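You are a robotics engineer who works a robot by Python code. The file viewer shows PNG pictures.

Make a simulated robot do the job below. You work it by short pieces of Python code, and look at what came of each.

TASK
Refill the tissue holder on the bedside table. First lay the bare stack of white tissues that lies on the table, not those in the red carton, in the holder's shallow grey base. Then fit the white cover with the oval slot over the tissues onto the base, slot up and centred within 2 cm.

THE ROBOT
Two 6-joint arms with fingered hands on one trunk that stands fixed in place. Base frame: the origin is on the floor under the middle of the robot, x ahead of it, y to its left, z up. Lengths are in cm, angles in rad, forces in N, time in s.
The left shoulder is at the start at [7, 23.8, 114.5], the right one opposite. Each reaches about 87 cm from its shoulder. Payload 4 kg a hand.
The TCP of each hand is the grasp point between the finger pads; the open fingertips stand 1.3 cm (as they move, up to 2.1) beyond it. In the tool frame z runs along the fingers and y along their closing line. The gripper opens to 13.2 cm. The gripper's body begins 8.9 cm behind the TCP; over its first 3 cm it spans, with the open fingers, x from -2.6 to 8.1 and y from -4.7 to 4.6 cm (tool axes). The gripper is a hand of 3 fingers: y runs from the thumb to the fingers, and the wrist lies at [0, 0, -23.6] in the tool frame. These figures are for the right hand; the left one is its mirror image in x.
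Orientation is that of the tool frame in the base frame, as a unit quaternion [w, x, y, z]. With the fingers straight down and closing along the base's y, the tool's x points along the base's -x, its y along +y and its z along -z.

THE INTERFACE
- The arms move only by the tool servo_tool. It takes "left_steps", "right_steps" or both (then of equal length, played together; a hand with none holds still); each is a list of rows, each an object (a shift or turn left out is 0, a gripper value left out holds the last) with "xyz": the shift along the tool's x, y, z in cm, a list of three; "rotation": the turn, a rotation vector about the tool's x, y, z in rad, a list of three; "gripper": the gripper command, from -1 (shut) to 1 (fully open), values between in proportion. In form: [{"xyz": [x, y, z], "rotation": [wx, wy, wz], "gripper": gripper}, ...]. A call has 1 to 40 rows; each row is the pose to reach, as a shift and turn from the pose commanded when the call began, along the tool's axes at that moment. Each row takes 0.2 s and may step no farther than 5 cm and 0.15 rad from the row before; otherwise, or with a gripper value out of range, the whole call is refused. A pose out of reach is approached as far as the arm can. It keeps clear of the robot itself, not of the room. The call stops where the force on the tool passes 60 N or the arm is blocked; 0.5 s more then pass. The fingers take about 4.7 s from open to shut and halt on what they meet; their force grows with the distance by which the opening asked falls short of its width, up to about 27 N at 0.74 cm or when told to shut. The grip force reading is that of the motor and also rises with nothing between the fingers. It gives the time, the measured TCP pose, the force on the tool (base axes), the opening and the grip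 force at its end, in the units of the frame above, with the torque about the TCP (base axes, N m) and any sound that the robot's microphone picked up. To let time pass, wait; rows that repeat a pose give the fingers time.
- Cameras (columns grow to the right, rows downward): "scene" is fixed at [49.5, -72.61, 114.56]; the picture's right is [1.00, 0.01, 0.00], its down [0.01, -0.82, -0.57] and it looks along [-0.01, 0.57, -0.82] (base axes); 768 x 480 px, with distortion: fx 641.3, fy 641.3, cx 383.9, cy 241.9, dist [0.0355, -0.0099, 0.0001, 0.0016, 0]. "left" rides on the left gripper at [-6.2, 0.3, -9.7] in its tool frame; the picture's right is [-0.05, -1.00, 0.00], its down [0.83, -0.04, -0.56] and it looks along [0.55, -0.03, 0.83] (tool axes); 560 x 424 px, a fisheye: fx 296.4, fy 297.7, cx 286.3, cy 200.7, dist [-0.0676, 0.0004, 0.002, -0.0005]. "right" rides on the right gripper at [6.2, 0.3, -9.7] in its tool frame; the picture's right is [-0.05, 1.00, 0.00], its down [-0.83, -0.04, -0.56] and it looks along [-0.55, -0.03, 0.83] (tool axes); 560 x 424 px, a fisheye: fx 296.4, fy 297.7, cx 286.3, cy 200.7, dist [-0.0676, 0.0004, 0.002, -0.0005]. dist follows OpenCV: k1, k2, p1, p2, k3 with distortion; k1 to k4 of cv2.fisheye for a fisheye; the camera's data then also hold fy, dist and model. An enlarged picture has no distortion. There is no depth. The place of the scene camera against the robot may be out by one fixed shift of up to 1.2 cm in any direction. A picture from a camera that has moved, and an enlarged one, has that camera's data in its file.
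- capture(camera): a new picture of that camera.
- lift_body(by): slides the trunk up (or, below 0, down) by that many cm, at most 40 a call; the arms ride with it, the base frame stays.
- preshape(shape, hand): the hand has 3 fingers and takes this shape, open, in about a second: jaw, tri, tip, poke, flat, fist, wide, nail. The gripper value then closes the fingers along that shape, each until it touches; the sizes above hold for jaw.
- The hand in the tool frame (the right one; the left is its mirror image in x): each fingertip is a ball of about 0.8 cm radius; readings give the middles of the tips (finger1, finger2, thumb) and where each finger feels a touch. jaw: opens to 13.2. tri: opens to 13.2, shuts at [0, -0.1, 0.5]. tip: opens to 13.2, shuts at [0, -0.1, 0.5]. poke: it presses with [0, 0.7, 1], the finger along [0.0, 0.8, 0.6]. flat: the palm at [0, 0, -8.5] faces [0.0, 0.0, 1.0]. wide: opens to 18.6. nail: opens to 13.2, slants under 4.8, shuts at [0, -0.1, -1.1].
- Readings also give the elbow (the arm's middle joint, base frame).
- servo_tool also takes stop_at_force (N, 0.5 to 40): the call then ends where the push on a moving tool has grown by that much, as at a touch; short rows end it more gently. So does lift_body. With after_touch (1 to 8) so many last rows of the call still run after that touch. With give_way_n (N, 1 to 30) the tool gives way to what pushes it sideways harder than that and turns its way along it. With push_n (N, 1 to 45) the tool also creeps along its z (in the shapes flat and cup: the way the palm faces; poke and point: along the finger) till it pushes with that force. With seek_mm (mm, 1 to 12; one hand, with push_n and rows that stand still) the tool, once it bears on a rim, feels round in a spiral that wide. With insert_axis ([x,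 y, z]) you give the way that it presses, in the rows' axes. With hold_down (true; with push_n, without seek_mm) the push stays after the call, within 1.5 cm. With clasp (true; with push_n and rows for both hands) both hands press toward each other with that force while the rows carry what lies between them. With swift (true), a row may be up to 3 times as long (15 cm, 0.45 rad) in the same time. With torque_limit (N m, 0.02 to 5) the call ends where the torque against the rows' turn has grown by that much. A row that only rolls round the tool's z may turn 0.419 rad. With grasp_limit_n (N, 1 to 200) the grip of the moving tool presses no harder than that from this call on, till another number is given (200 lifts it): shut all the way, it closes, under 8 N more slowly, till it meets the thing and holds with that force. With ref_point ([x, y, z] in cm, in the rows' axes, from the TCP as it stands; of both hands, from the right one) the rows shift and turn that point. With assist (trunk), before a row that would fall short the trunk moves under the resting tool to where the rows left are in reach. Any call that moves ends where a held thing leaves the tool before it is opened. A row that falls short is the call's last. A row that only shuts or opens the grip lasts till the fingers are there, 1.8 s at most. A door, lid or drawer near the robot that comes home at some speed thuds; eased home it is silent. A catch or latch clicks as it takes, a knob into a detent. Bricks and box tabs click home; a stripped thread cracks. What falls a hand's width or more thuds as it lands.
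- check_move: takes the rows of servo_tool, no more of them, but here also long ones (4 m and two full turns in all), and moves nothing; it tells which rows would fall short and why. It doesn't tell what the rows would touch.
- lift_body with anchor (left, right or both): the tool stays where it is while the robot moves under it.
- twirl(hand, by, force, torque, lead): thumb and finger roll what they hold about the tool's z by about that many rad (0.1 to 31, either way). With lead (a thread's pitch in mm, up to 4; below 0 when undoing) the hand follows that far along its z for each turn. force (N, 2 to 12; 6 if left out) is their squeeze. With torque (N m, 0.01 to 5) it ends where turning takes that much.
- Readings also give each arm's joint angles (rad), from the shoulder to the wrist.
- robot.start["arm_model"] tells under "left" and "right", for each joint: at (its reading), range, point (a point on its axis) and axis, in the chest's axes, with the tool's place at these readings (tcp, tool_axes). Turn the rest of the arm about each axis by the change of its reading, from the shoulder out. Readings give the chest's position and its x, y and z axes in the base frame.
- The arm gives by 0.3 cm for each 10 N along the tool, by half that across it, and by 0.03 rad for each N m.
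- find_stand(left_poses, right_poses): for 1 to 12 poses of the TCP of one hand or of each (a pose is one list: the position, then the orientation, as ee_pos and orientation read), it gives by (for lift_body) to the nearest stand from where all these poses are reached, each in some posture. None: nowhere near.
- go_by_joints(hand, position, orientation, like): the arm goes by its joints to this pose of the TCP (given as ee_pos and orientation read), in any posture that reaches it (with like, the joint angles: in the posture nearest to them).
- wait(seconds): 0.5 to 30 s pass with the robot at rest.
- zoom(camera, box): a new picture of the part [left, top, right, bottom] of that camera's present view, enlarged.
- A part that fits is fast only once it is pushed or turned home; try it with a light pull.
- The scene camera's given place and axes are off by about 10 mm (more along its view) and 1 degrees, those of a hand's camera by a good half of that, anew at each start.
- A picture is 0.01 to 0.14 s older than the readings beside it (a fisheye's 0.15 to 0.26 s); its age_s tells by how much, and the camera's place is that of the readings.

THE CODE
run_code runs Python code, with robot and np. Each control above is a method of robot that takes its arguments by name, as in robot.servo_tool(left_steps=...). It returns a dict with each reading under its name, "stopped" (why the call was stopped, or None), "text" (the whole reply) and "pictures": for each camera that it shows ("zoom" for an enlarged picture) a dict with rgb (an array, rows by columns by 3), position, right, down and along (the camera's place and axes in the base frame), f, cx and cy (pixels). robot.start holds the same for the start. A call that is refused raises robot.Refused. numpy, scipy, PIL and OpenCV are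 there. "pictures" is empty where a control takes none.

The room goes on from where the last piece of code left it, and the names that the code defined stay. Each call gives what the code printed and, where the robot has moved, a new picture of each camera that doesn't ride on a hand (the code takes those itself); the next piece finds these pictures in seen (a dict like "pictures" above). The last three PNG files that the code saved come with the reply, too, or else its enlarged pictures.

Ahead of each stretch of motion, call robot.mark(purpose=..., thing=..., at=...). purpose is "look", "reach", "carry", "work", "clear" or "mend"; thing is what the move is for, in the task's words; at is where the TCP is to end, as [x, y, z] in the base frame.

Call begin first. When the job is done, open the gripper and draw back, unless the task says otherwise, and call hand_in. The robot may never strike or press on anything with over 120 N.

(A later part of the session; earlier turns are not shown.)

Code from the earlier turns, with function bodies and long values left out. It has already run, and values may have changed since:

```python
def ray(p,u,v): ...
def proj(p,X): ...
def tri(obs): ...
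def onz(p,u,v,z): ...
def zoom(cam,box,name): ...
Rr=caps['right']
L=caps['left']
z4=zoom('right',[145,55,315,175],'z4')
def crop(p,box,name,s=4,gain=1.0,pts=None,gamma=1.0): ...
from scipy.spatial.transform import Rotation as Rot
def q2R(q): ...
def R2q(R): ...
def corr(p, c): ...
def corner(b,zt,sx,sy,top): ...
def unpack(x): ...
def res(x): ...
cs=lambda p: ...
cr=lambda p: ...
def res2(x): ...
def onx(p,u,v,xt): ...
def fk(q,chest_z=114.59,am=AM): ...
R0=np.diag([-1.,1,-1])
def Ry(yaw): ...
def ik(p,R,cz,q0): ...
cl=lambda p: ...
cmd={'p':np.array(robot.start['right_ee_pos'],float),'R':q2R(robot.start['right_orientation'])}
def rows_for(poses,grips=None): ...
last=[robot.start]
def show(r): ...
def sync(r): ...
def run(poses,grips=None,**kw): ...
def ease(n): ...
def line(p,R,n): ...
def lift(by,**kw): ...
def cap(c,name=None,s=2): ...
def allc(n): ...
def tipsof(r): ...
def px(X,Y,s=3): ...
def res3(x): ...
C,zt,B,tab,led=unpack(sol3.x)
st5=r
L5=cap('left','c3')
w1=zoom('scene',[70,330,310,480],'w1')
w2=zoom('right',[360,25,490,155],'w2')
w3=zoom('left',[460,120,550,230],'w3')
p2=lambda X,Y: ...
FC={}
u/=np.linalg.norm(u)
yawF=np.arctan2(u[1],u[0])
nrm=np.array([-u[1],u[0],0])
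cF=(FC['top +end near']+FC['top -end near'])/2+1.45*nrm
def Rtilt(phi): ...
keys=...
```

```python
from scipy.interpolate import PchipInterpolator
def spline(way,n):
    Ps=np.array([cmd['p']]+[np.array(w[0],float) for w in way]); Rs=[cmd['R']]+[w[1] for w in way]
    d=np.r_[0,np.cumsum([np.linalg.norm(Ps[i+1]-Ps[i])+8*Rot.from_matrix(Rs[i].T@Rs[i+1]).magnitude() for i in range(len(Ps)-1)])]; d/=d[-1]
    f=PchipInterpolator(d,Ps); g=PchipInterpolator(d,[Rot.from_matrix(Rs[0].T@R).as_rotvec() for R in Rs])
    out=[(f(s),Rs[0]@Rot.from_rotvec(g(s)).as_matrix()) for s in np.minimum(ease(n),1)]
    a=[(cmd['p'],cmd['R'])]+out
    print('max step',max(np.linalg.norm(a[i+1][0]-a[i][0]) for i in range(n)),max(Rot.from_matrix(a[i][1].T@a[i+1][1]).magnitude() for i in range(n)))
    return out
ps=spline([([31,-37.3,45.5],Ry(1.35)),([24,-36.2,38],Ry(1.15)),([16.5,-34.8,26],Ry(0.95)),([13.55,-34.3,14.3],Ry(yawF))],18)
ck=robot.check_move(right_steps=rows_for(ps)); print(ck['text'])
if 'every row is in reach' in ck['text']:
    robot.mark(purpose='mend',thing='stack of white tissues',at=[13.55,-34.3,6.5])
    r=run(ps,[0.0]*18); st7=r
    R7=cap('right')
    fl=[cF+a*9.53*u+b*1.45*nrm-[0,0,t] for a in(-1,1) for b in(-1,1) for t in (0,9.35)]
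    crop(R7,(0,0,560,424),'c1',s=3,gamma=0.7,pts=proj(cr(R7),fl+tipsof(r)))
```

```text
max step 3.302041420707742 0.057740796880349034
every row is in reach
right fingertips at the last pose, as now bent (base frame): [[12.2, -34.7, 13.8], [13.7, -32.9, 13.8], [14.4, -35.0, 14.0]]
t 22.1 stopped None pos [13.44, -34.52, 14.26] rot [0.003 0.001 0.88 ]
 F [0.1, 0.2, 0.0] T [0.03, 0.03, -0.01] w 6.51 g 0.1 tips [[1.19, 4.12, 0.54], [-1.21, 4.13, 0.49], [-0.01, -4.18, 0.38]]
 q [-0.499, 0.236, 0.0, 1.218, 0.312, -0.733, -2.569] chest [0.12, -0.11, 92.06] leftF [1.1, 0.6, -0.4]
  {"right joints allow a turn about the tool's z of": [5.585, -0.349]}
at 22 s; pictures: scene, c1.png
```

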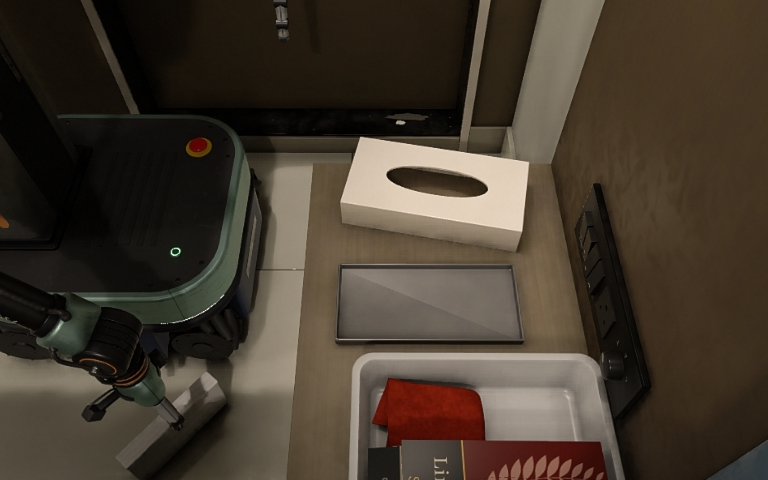

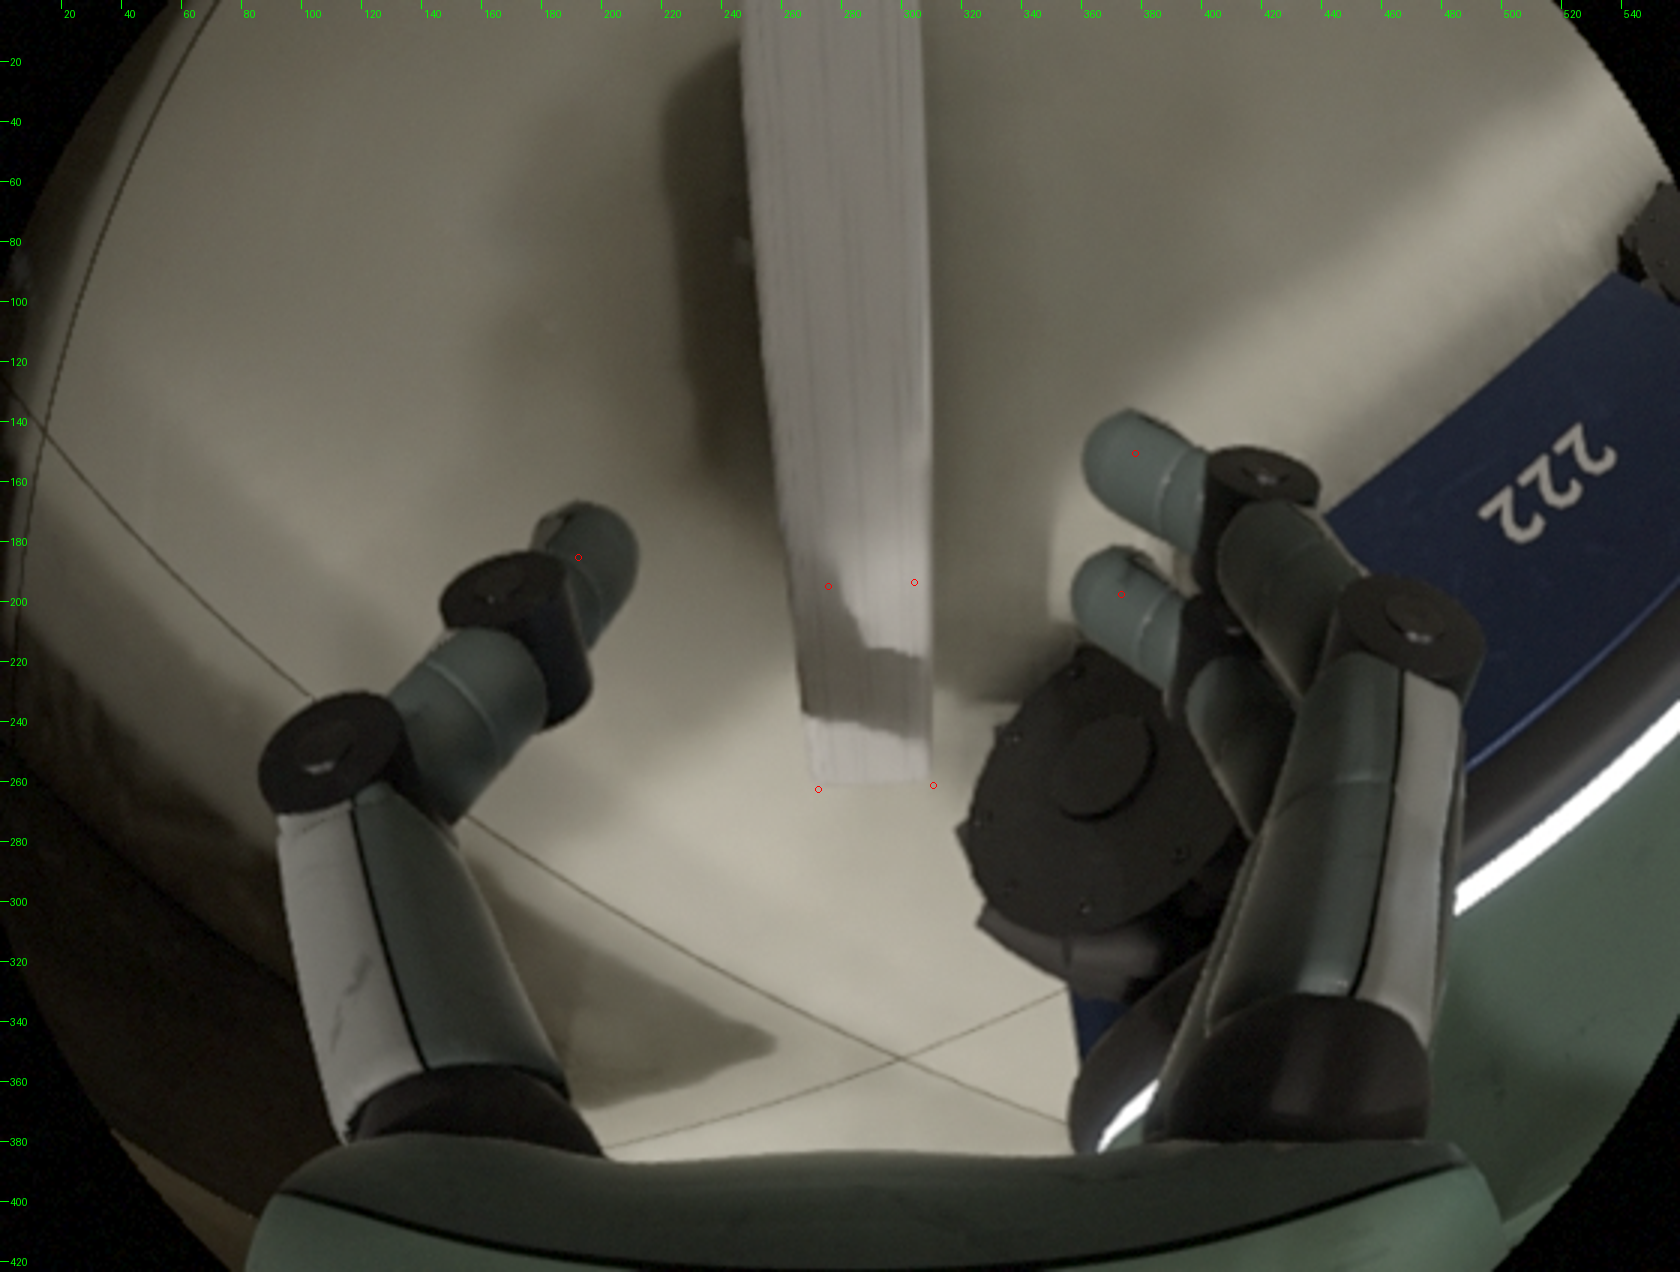

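```python
r=lift(-7.5)
if not r['stopped']:
    r=run([(cmd['p'],cmd['R'])],[-1],grasp_limit_n=10)
st8=r; print(r['text'])
R8=cap('right')
crop(R8,(0,0,560,424),'c1',s=3,gamma=0.7,pts=proj(cr(R8),fl+tipsof(r)))
w=robot.zoom(camera='scene',box=[70,330,310,480])['pictures']['zoom']
crop(w,(0,0,768,480),'c2',s=2,gamma=0.6)
```

```text
t 23.6 stopped None pos [13.48, -34.42, 6.86] rot [0.003 0.001 0.88 ]
 F [-0.9, 0.4, -1.1] T [0.03, 0.0, -0.02] w 6.51 g 0.1 tips [[1.19, 4.12, 0.54], [-1.21, 4.13, 0.49], [-0.01, -4.18, 0.38]]
 q [-0.504, 0.237, 0.0, 1.23, 0.311, -0.74, -2.564] chest [0.19, -0.06, 84.5] leftF [0.4, 0.1, 0.3]
t 26.4 stopped None pos [13.48, -34.39, 6.83] rot [0.003 0.001 0.88 ]
 F [0.5, 0.1, 0.6] T [0.0, 0.03, 0.03] w 2.24 g 10.1 tips [[1.13, 1.64, 0.69], [-1.17, 1.55, 0.54], [-0.03, -2.46, 0.42]]
 q [-0.503, 0.237, 0.0, 1.229, 0.311, -0.74, -2.566] chest [0.19, -0.06, 84.5] leftF [-0.8, -0.3, -0.5]
  {'left_mean force': [0.06, 0.03, -0.05], 'right_mean force': [-0.18, 0.04, 0.3], "right joints allow a turn about the tool's z of": [5.585, -0.349]}
time_s: 26.4
left_ee_pos: [32.7, 23.76, 39.83]
left_orientation: [0.0, 0.001, 1.0, 0.0]
left_wrist_force: [-0.8, -0.3, -0.5]
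left_mean force: [0.06, 0.03, -0.05]
left_ft_torque: [0.03, -0.01, -0.02]
left_width: 13.18
left_gripper_force: 0.1
left_shape: jaw
left_fingertips: [[-1.27, 7.42, 0.52], [1.23, 7.4, 0.47], [-0.03, -7.46, 0.36]]
left_joint angles: [-0.216, 0.002, 0.0, 2.234, 0.0, -2.016, 1.571]
left_elbow: [2.95, 23.85, 52.4]
right_ee_pos: [13.48, -34.39, 6.83]
right_orientation: [-0.001, -0.426, 0.905, 0.001]
right_wrist_force: [0.5, 0.1, 0.6]
right_mean force: [-0.18, 0.04, 0.3]
right_ft_torque: [0.0, 0.03, 0.03]
right_width: 2.24
right_gripper_force: 10.1
right_shape: jaw
right_fingertips: [[1.13, 1.64, 0.69], [-1.17, 1.55, 0.54], [-0.03, -2.46, 0.42]]
right_joint angles: [-0.503, 0.237, 0.0, 1.229, 0.311, -0.74, -2.566]
right_elbow: [-5.45, -31.42, 55.74]
right joints allow a turn about the tool's z of: [5.585, -0.349]
trunk travel left (down, up): [-29.1, 64.9]
chest position: [0.19, -0.06, 84.5]
chest axes: [[1.0, 0.0, -0.0005], [0.0, 1.0, 0.0003], [0.0005, -0.0003, 1.0]]
at 26 s; pictures: scene, c1.png, c2.png
```

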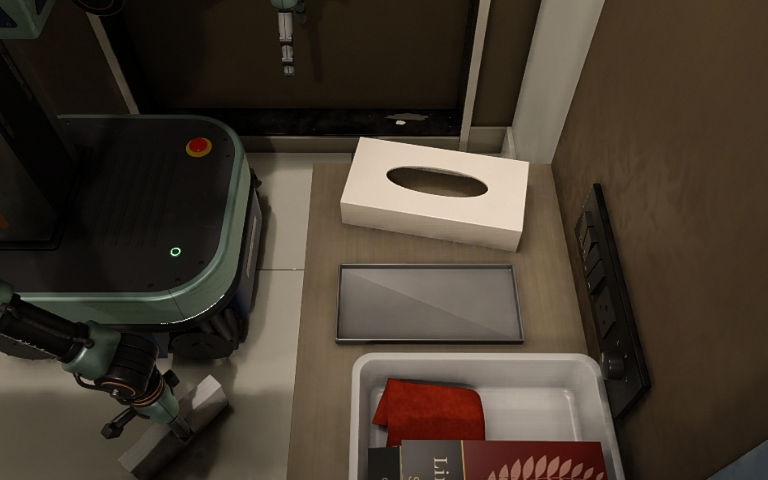

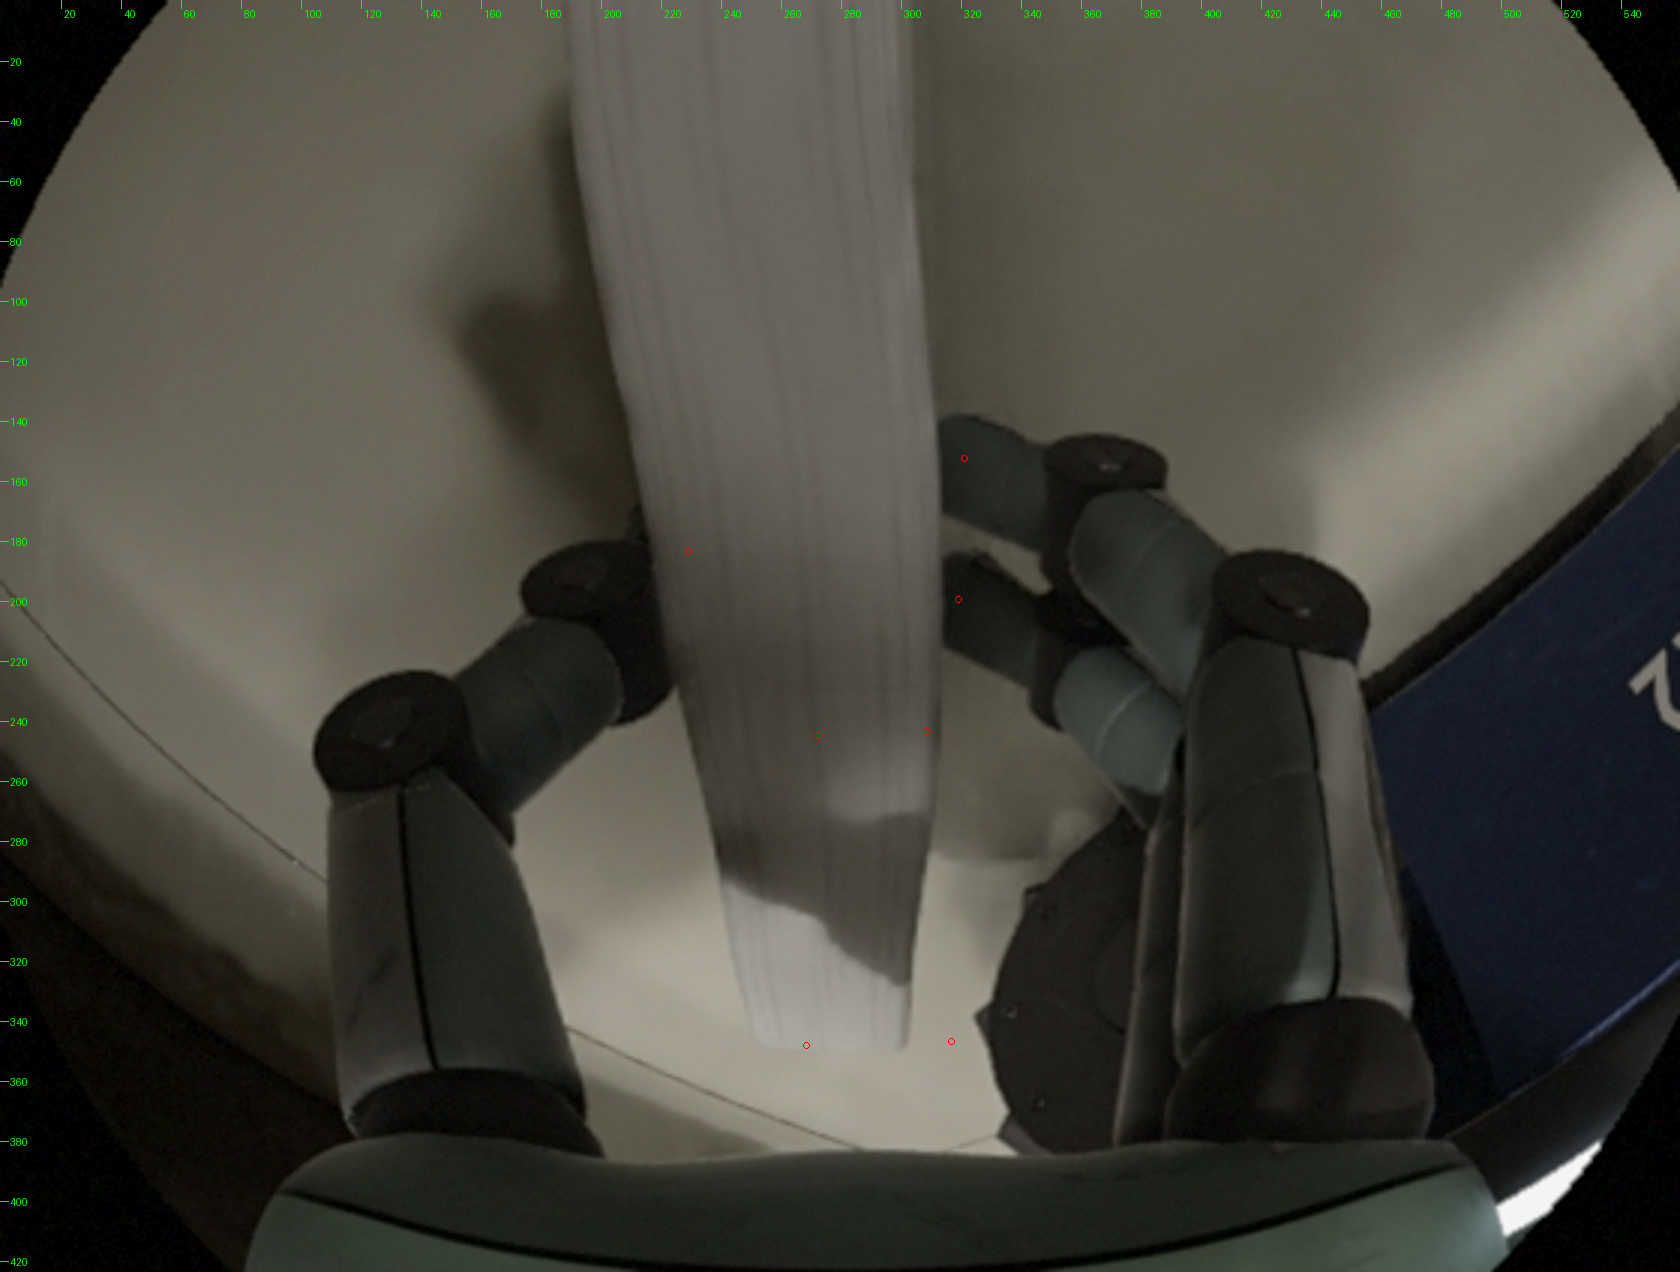

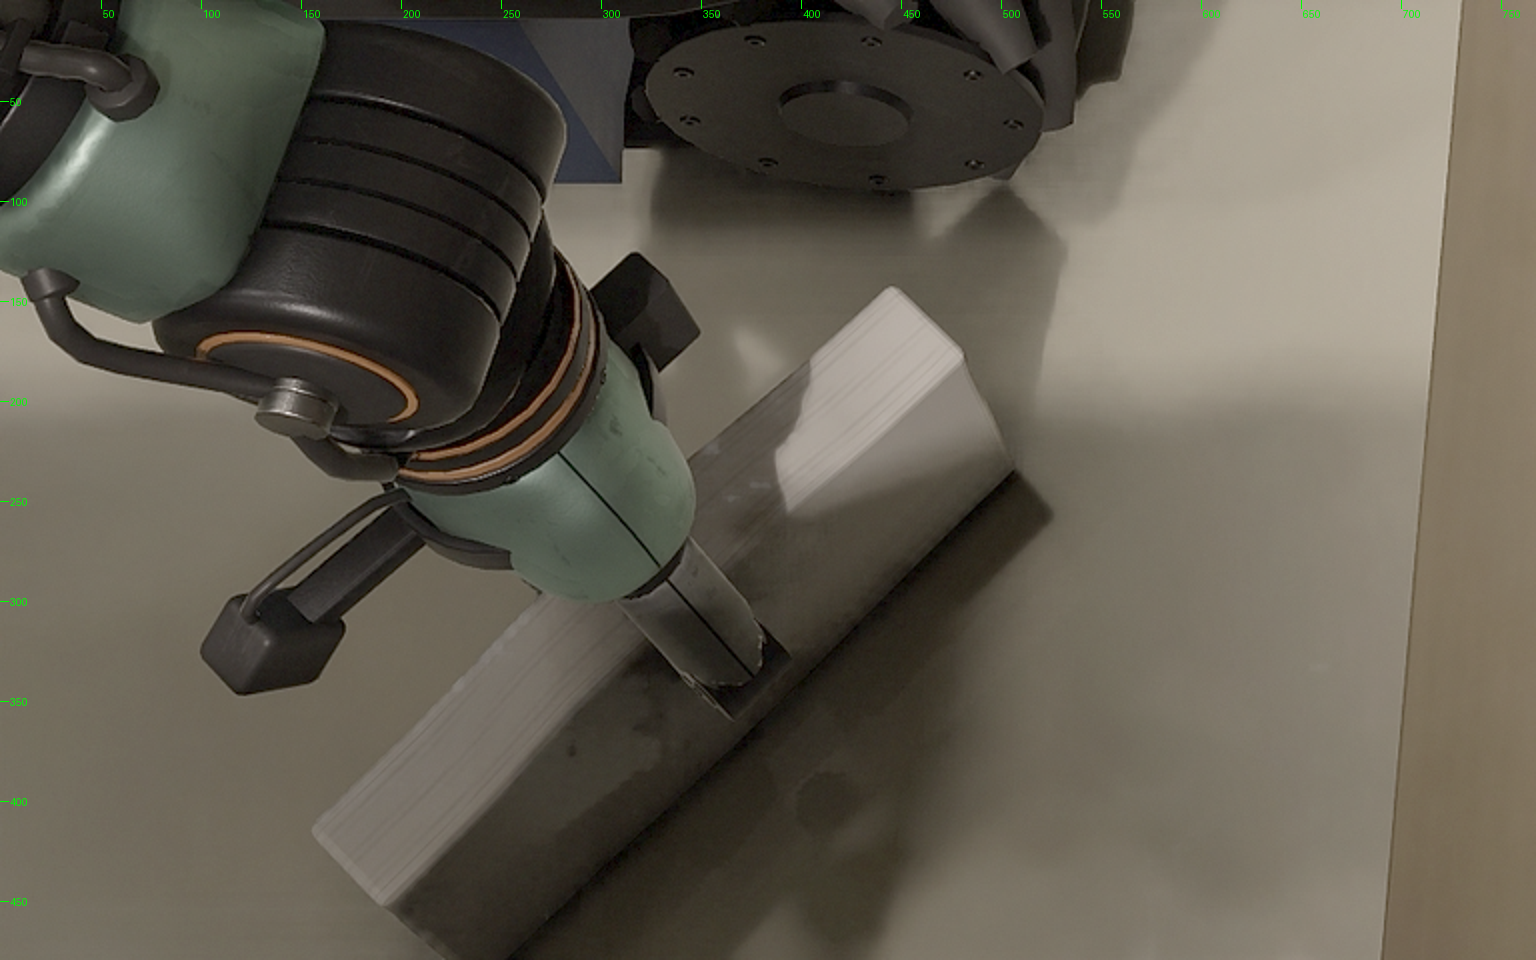

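```python
robot.mark(purpose='carry',thing='stack of white tissues',at=[55,-30.5,45.5])
r=run(line(cmd['p']+[0,0,5],cmd['R'],7)); st9=r
R9=cap('right')
crop(R9,(0,0,560,424),'c1',s=3,gamma=0.7,pts=proj(cr(R9),tipsof(r)))
w9=robot.zoom(camera='scene',box=[70,330,310,480])['pictures']['zoom']
crop(w9,(0,0,768,480),'c2',s=2,gamma=0.6)
```

```text
t 28.2 stopped None pos [13.34, -34.57, 11.9] rot [0.003 0.001 0.878]
 F [0.0, 0.3, -1.1] T [0.01, 0.02, 0.01] w 2.19 g 9.9 tips [[1.13, 1.64, 0.69], [-1.17, 1.55, 0.54], [-0.03, -2.46, 0.42]]
 q [-0.635, 0.291, 0.0, 1.503, 0.307, -0.873, -2.473] chest [0.19, -0.07, 84.5] leftF [0.2, -0.9, 0.2]
  {"right joints allow a turn about the tool's z of": [5.411, -0.524]}
at 28 s; pictures: scene, c1.png, c2.png
```

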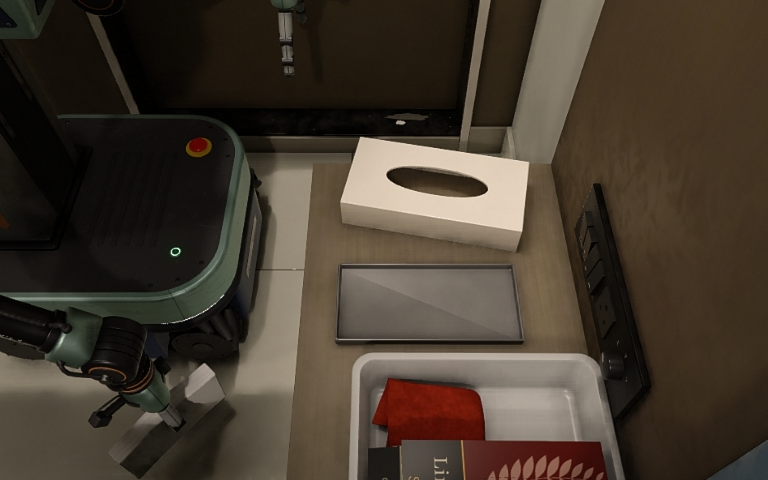

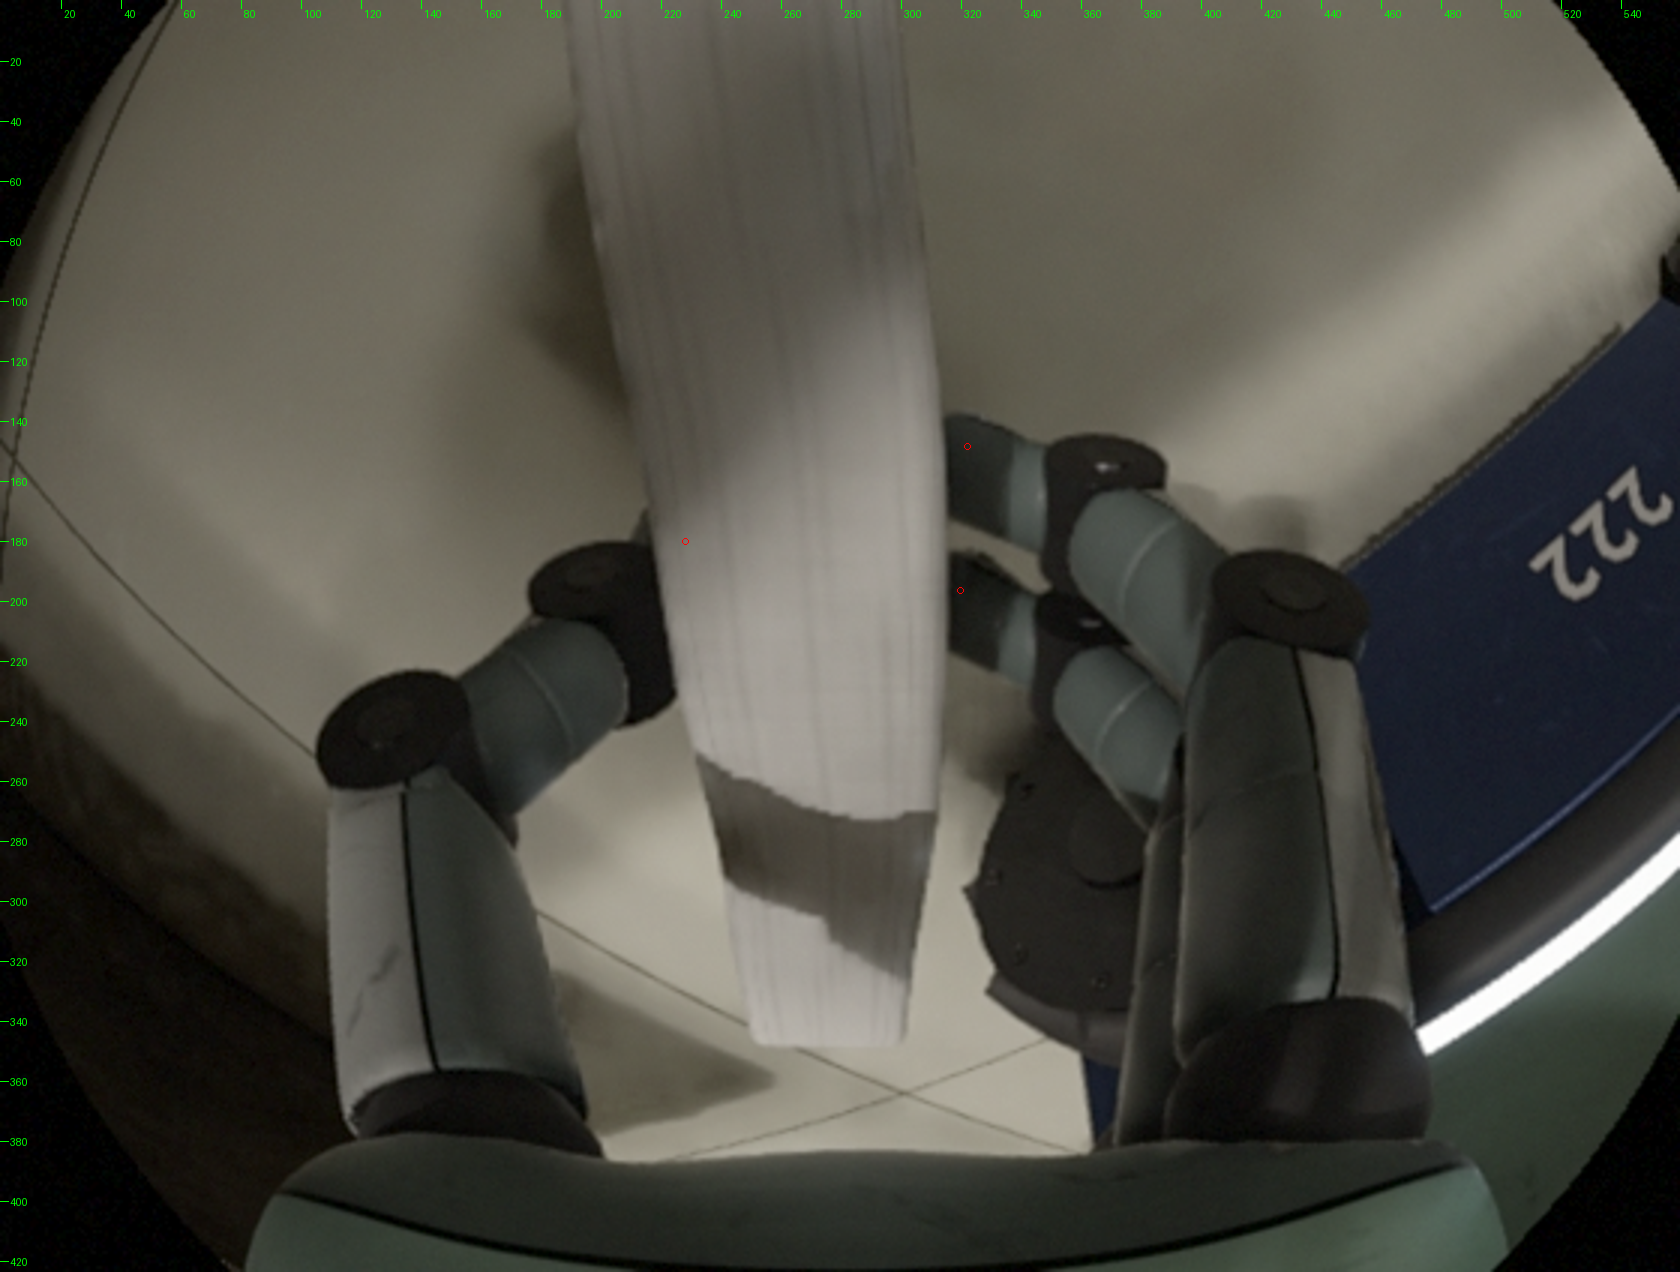

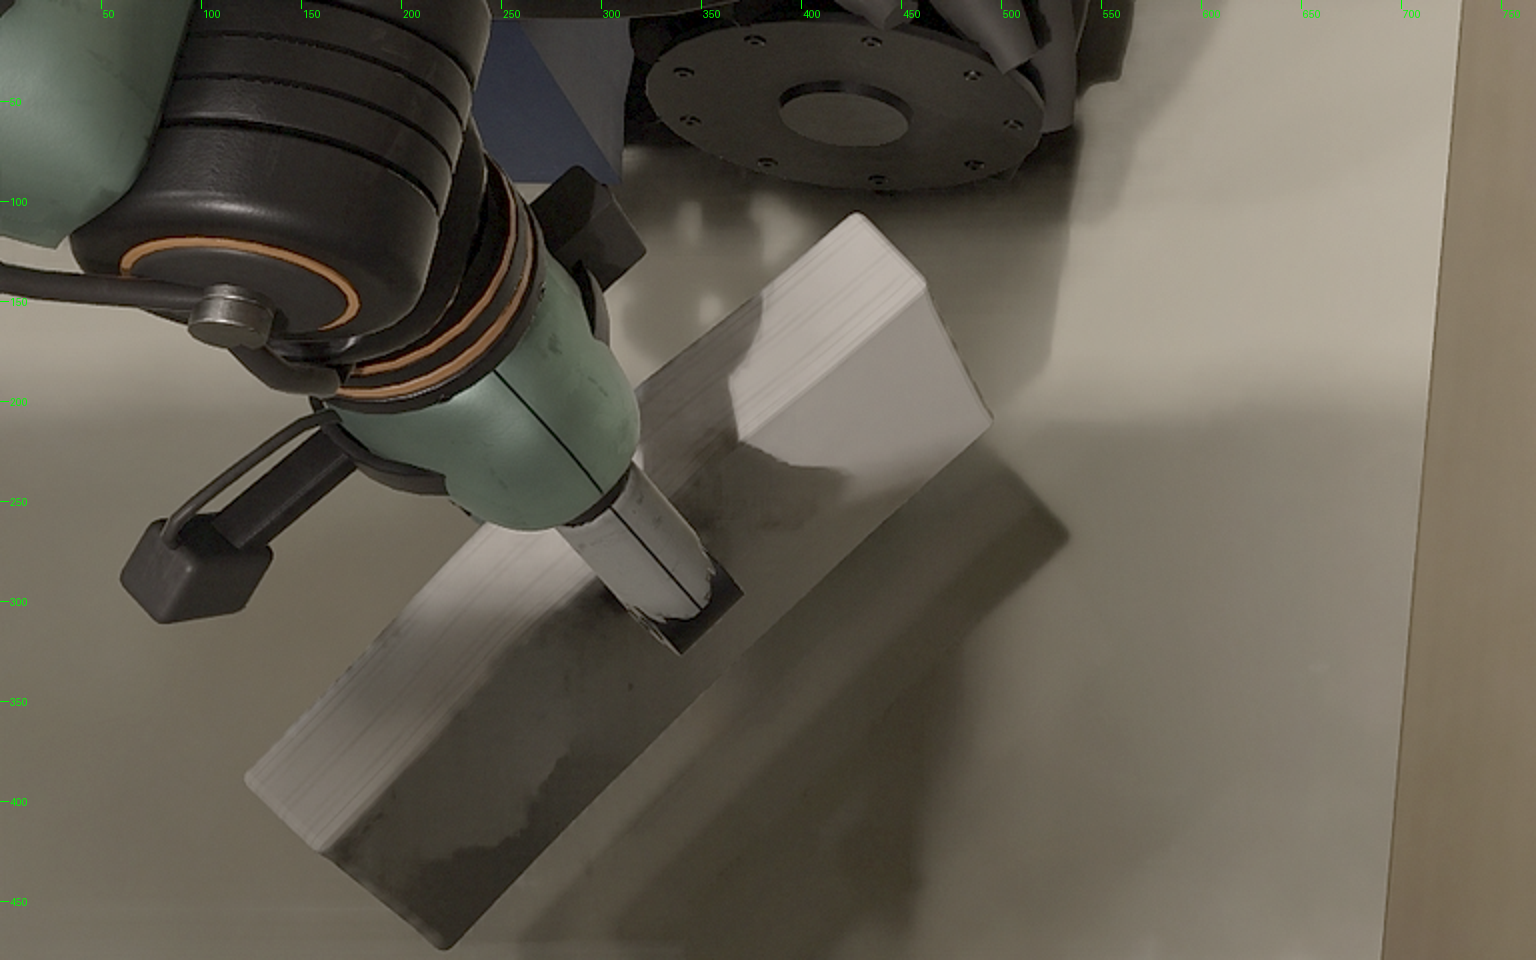

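```python
r=lift(12.5)
assert not r['stopped'] and r['right_width']>1.9
ps=spline([([18.5,-34.5,39],Ry(0.7)),([25.5,-34,49.5],Ry(0.5)),([35,-32.5,52.5],Ry(0.25)),([46,-30.5,52.3],Rot.from_rotvec([0,0,0.07]).as_matrix()@Rtilt(0.35)),([55,-29,49.5],Rtilt(0.8))],28)
ck=robot.check_move(right_steps=rows_for(ps)); print(ck['text'])
if 'every row is in reach' in ck['text']:
    r=run(ps); st10=r
    R10=cap('right')
    crop(R10,(0,0,560,424),'c1',s=3,gamma=0.7,pts=proj(cr(R10),tipsof(r)+allc('base')))
    w10=robot.zoom(camera='scene',box=[310,210,550,370])['pictures']['zoom']
    crop(w10,(0,0,768,480),'c2',s=2,gamma=0.7,pts=proj(cs(w10),tipsof(r)+allc('base')))
```

```text
t 30.2 stopped None pos [13.51, -34.45, 24.27] rot [0.    0.    0.878]
 F [-0.2, 0.1, -1.2] T [0.01, -0.06, -0.01] w 2.19 g 10.3 tips [[1.13, 1.64, 0.69], [-1.17, 1.55, 0.54], [-0.03, -2.46, 0.42]]
 q [-0.634, 0.291, 0.0, 1.497, 0.307, -0.869, -2.475] chest [0.05, -0.08, 96.98] leftF [1.0, 0.2, -0.2]
max step 2.8728528711139365 0.09777637728279796
right hand would fall short: row 24, 25, 26, 27, 28 (row 24: the arm would meet the robot's body; short by 0.3 cm and 0.017 rad; the last pose is in reach with the trunk moved by 5.0 cm; with assist the robot looks for a place from which the rows are in reach)
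right fingertips at the last pose, as now bent (base frame): [[53.6, -28.4, 48.0], [56.0, -28.4, 48.0], [54.8, -31.1, 51.1]]
at 30 s; pictures: scene
```

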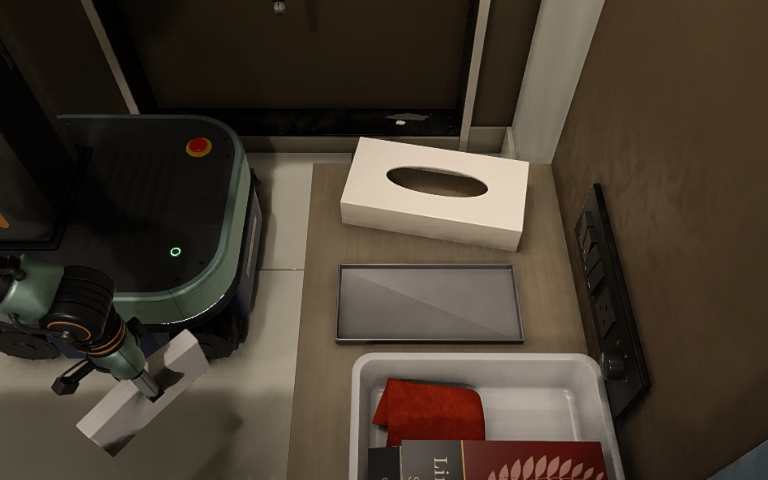

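```python
cz=96.98
qn=np.array(last[0]['right_joint angles'])
def chk(p,R,dcz=0):
    p=np.array(p,float)-[0,0,dcz]
    way=[([25.5,-34,45],Ry(0.5)),([42,-32,47],Ry(0.1)),(p,R)]
    t=robot.check_move(right_steps=rows_for(way))['text'].split('\n')[0]
    q,e=ik(p,R,cz,np.array([0.45,0,0,1,0,-1.6,-1.5]))
    return t[:170],np.round(q,2),round(e,2)
for n,p,R in [('place L45',[55,-30,45.5],Rtilt(0.8)),('place L35',[55,-31,46.3],Rtilt(0.6)),('out L45',[55,-25,47],Rtilt(0.8)),('out L25',[55,-25,47],Rtilt(0.45)),
 ('place R45',[55,-30,45.5],Rtilt(-0.8)),('out R45',[55,-35,48],Rtilt(-0.8)),('cover',[56.7,-12.7,43.5],Ry(-0.2)),('cover up',[56.7,-12.7,49],Ry(-0.2))]:
    for d in [-6,0,3]:
        print(n,d,*chk(p,R,d))
```

```text
place L45 -6 right hand would fall short: row 3 (row 3: the arm would meet the robot's body; short by 3.2 cm and 0.192 rad; the last pose is in reach with the trunk moved by 5.0 cm; w [ 0.46 -0.22  0.    1.11 -1.   -1.65 -1.51] 0.0
place L45 0 every row is in reach [ 0.51 -0.2   0.    0.84 -0.97 -1.53 -1.33] 0.0
place L45 3 every row is in reach [ 0.58 -0.18  0.    0.64 -0.96 -1.44 -1.22] 0.0
place L35 -6 every row is in reach [ 0.45 -0.14 -0.    1.28 -0.74 -1.72 -1.63] 0.0
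place L35 0 every row is in reach [ 0.46 -0.13  0.    1.08 -0.71 -1.58 -1.5 ] 0.0
place L35 3 every row is in reach [ 0.48 -0.12 -0.    0.95 -0.71 -1.49 -1.43] 0.0
out L45 -6 right hand would fall short: row 3 (row 3: the arm would meet the robot's body; short by 7.1 cm and 0.367 rad; no clear posture reaches the last pose from here; it does w [ 0.49 -0.33 -0.    1.08 -1.08 -1.69 -1.48] 0.0
out L45 0 right hand would fall short: row 3 (row 3: the arm would meet the robot's body; short by 6.2 cm and 0.349 rad; the last pose is in reach with the trunk moved by 5.0 cm; w [ 0.54 -0.29 -0.    0.82 -1.03 -1.58 -1.3 ] 0.0
out L45 3 right hand would fall short: row 3 (row 3: the arm would meet the robot's body; short by 6.1 cm and 0.332 rad; no clear posture reaches the last pose from here; it does w [ 0.6  -0.27 -0.    0.61 -1.01 -1.5  -1.18] 0.0
out L25 -6 right hand would fall short: row 3 (row 3: the arm would meet the robot's body; short by 0.6 cm and 0.017 rad; the last pose is in reach with the trunk moved by 5.0 cm; w [ 0.46 -0.22  0.    1.32 -0.66 -1.79 -1.62] 0.0
out L25 0 every row is in reach [ 0.46 -0.19 -0.    1.14 -0.62 -1.64 -1.51] 0.0
out L25 3 every row is in reach [ 0.47 -0.18  0.    1.03 -0.61 -1.55 -1.46] 0.0
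place R45 -6 every row is in reach [ 0.59  0.43 -0.    0.82  1.12 -1.69 -1.86] 0.0
place R45 0 every row is in reach [ 0.8   0.37  0.    0.26  1.01 -1.52 -2.17] 0.0
place R45 3 right hand would fall short: row 3 (row 3: the arm is stretched; short by 0.9 cm and 0.052 rad; the last pose is in reach with the trunk moved by -15.0 cm; with assist th [ 0.8   0.36  0.    0.19  1.01 -1.44 -2.22] 1.31
out R45 -6 every row is in reach [ 0.67  0.51  0.    0.71  1.14 -1.75 -1.92] 0.0
out R45 0 right hand would fall short: row 3 (row 3: the arm is stretched; short by 0.5 cm and 0.017 rad; the last pose is in reach with the trunk moved by -15.0 cm; with assist th [ 0.87  0.45 -0.    0.19  1.   -1.57 -2.22] 0.5
out R45 3 right hand would fall short: row 3 (row 3: the arm is stretched; short by 1.2 cm and 0.07 rad; the last pose is in reach with the trunk moved by -15.0 cm; with assist the [ 0.83  0.44  0.    0.19  1.01 -1.51 -2.24] 1.73
cover -6 right hand would fall short: row 3 (row 3: the arm would meet the robot's body; short by 1.9 cm and 0.017 rad; the last pose is in reach with the trunk moved by 5.0 cm; w [ 0.53 -0.24 -0.    1.17 -0.21 -1.71 -1.28] 0.0
cover 0 every row is in reach [ 0.54 -0.21 -0.    0.96 -0.18 -1.52 -1.25] 0.0
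cover 3 every row is in reach [ 0.57 -0.2  -0.    0.82 -0.17 -1.41 -1.23] 0.0
cover up -6 right hand would fall short: row 3 (row 3: the arm would meet the robot's body; short by 3.2 cm and 0.035 rad; the last pose is in reach with the trunk moved by 10.0 cm;  [ 0.55 -0.26  0.    1.3  -0.23 -1.86 -1.3 ] 0.0
cover up 0 right hand would fall short: row 3 (row 3: the arm would meet the robot's body; short by 1.7 cm and 0.017 rad; the last pose is in reach with the trunk moved by 5.0 cm; w [ 0.53 -0.24 -0.    1.16 -0.21 -1.69 -1.28] 0.0
cover up 3 every row is in reach [ 0.53 -0.22  0.    1.06 -0.19 -1.6  -1.26] 0.0
at 30 s; pictures: scene
```

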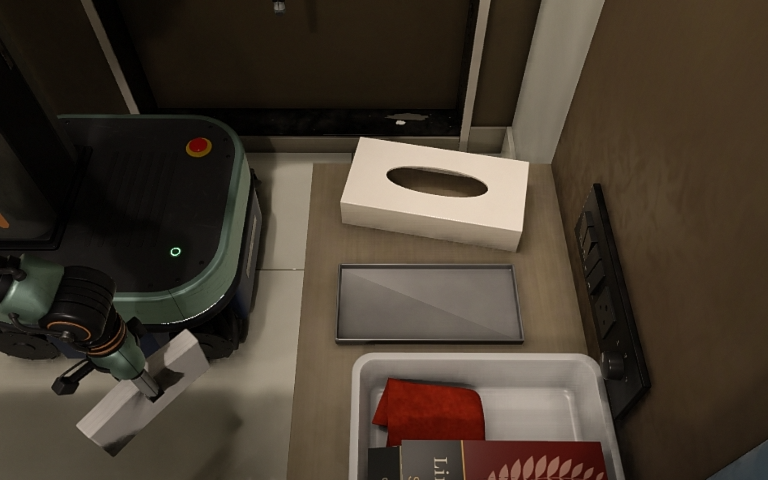

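```python
ps=spline([([18.5,-34.5,39],Ry(0.7)),([25.5,-34,49.5],Ry(0.5)),([35,-32.7,52.5],Ry(0.25)),([46,-31.3,52.3],Rot.from_rotvec([0,0,0.07]).as_matrix()@Rtilt(0.28)),([55,-30.2,49.3],Rtilt(0.68))],28)
ck=robot.check_move(right_steps=rows_for(ps)); print(ck['text'])
if 'every row is in reach' in ck['text']:
    r=run(ps); st10=r
    R10=cap('right')
    crop(R10,(0,0,560,424),'c1',s=3,gamma=0.7,pts=proj(cr(R10),tipsof(r)+allc('base')))
    w10=robot.zoom(camera='scene',box=[310,210,550,370])['pictures']['zoom']
    crop(w10,(0,0,768,480),'c2',s=2,gamma=0.7,pts=proj(cs(w10),tipsof(r)+allc('base')))
    L10=cap('left','c3')
```

```text
max step 2.8428253599319255 0.0825219773976082
every row is in reach
right fingertips at the last pose, as now bent (base frame): [[53.6, -29.4, 47.9], [56.0, -29.4, 47.9], [54.8, -32.5, 50.6]]
t 36.3 stopped None pos [54.77, -30.51, 49.23] rot [-0.681 -0.001 -0.004]
 F [-0.2, -0.2, 0.1] T [0.0, 0.02, -0.01] w 2.19 g 10.1 tips [[1.13, 1.64, 0.69], [-1.17, 1.55, 0.54], [-0.03, -2.46, 0.42]]
 q [0.438, -0.175, 0.0, 1.161, -0.84, -1.642, -1.534] chest [0.2, 0.01, 96.93] leftF [-0.2, -0.3, 0.4]
  {"right joints allow a turn about the tool's z of": [4.538, -1.396]}
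at 36 s; pictures: scene, c1.png, c2.png, c3.png
```

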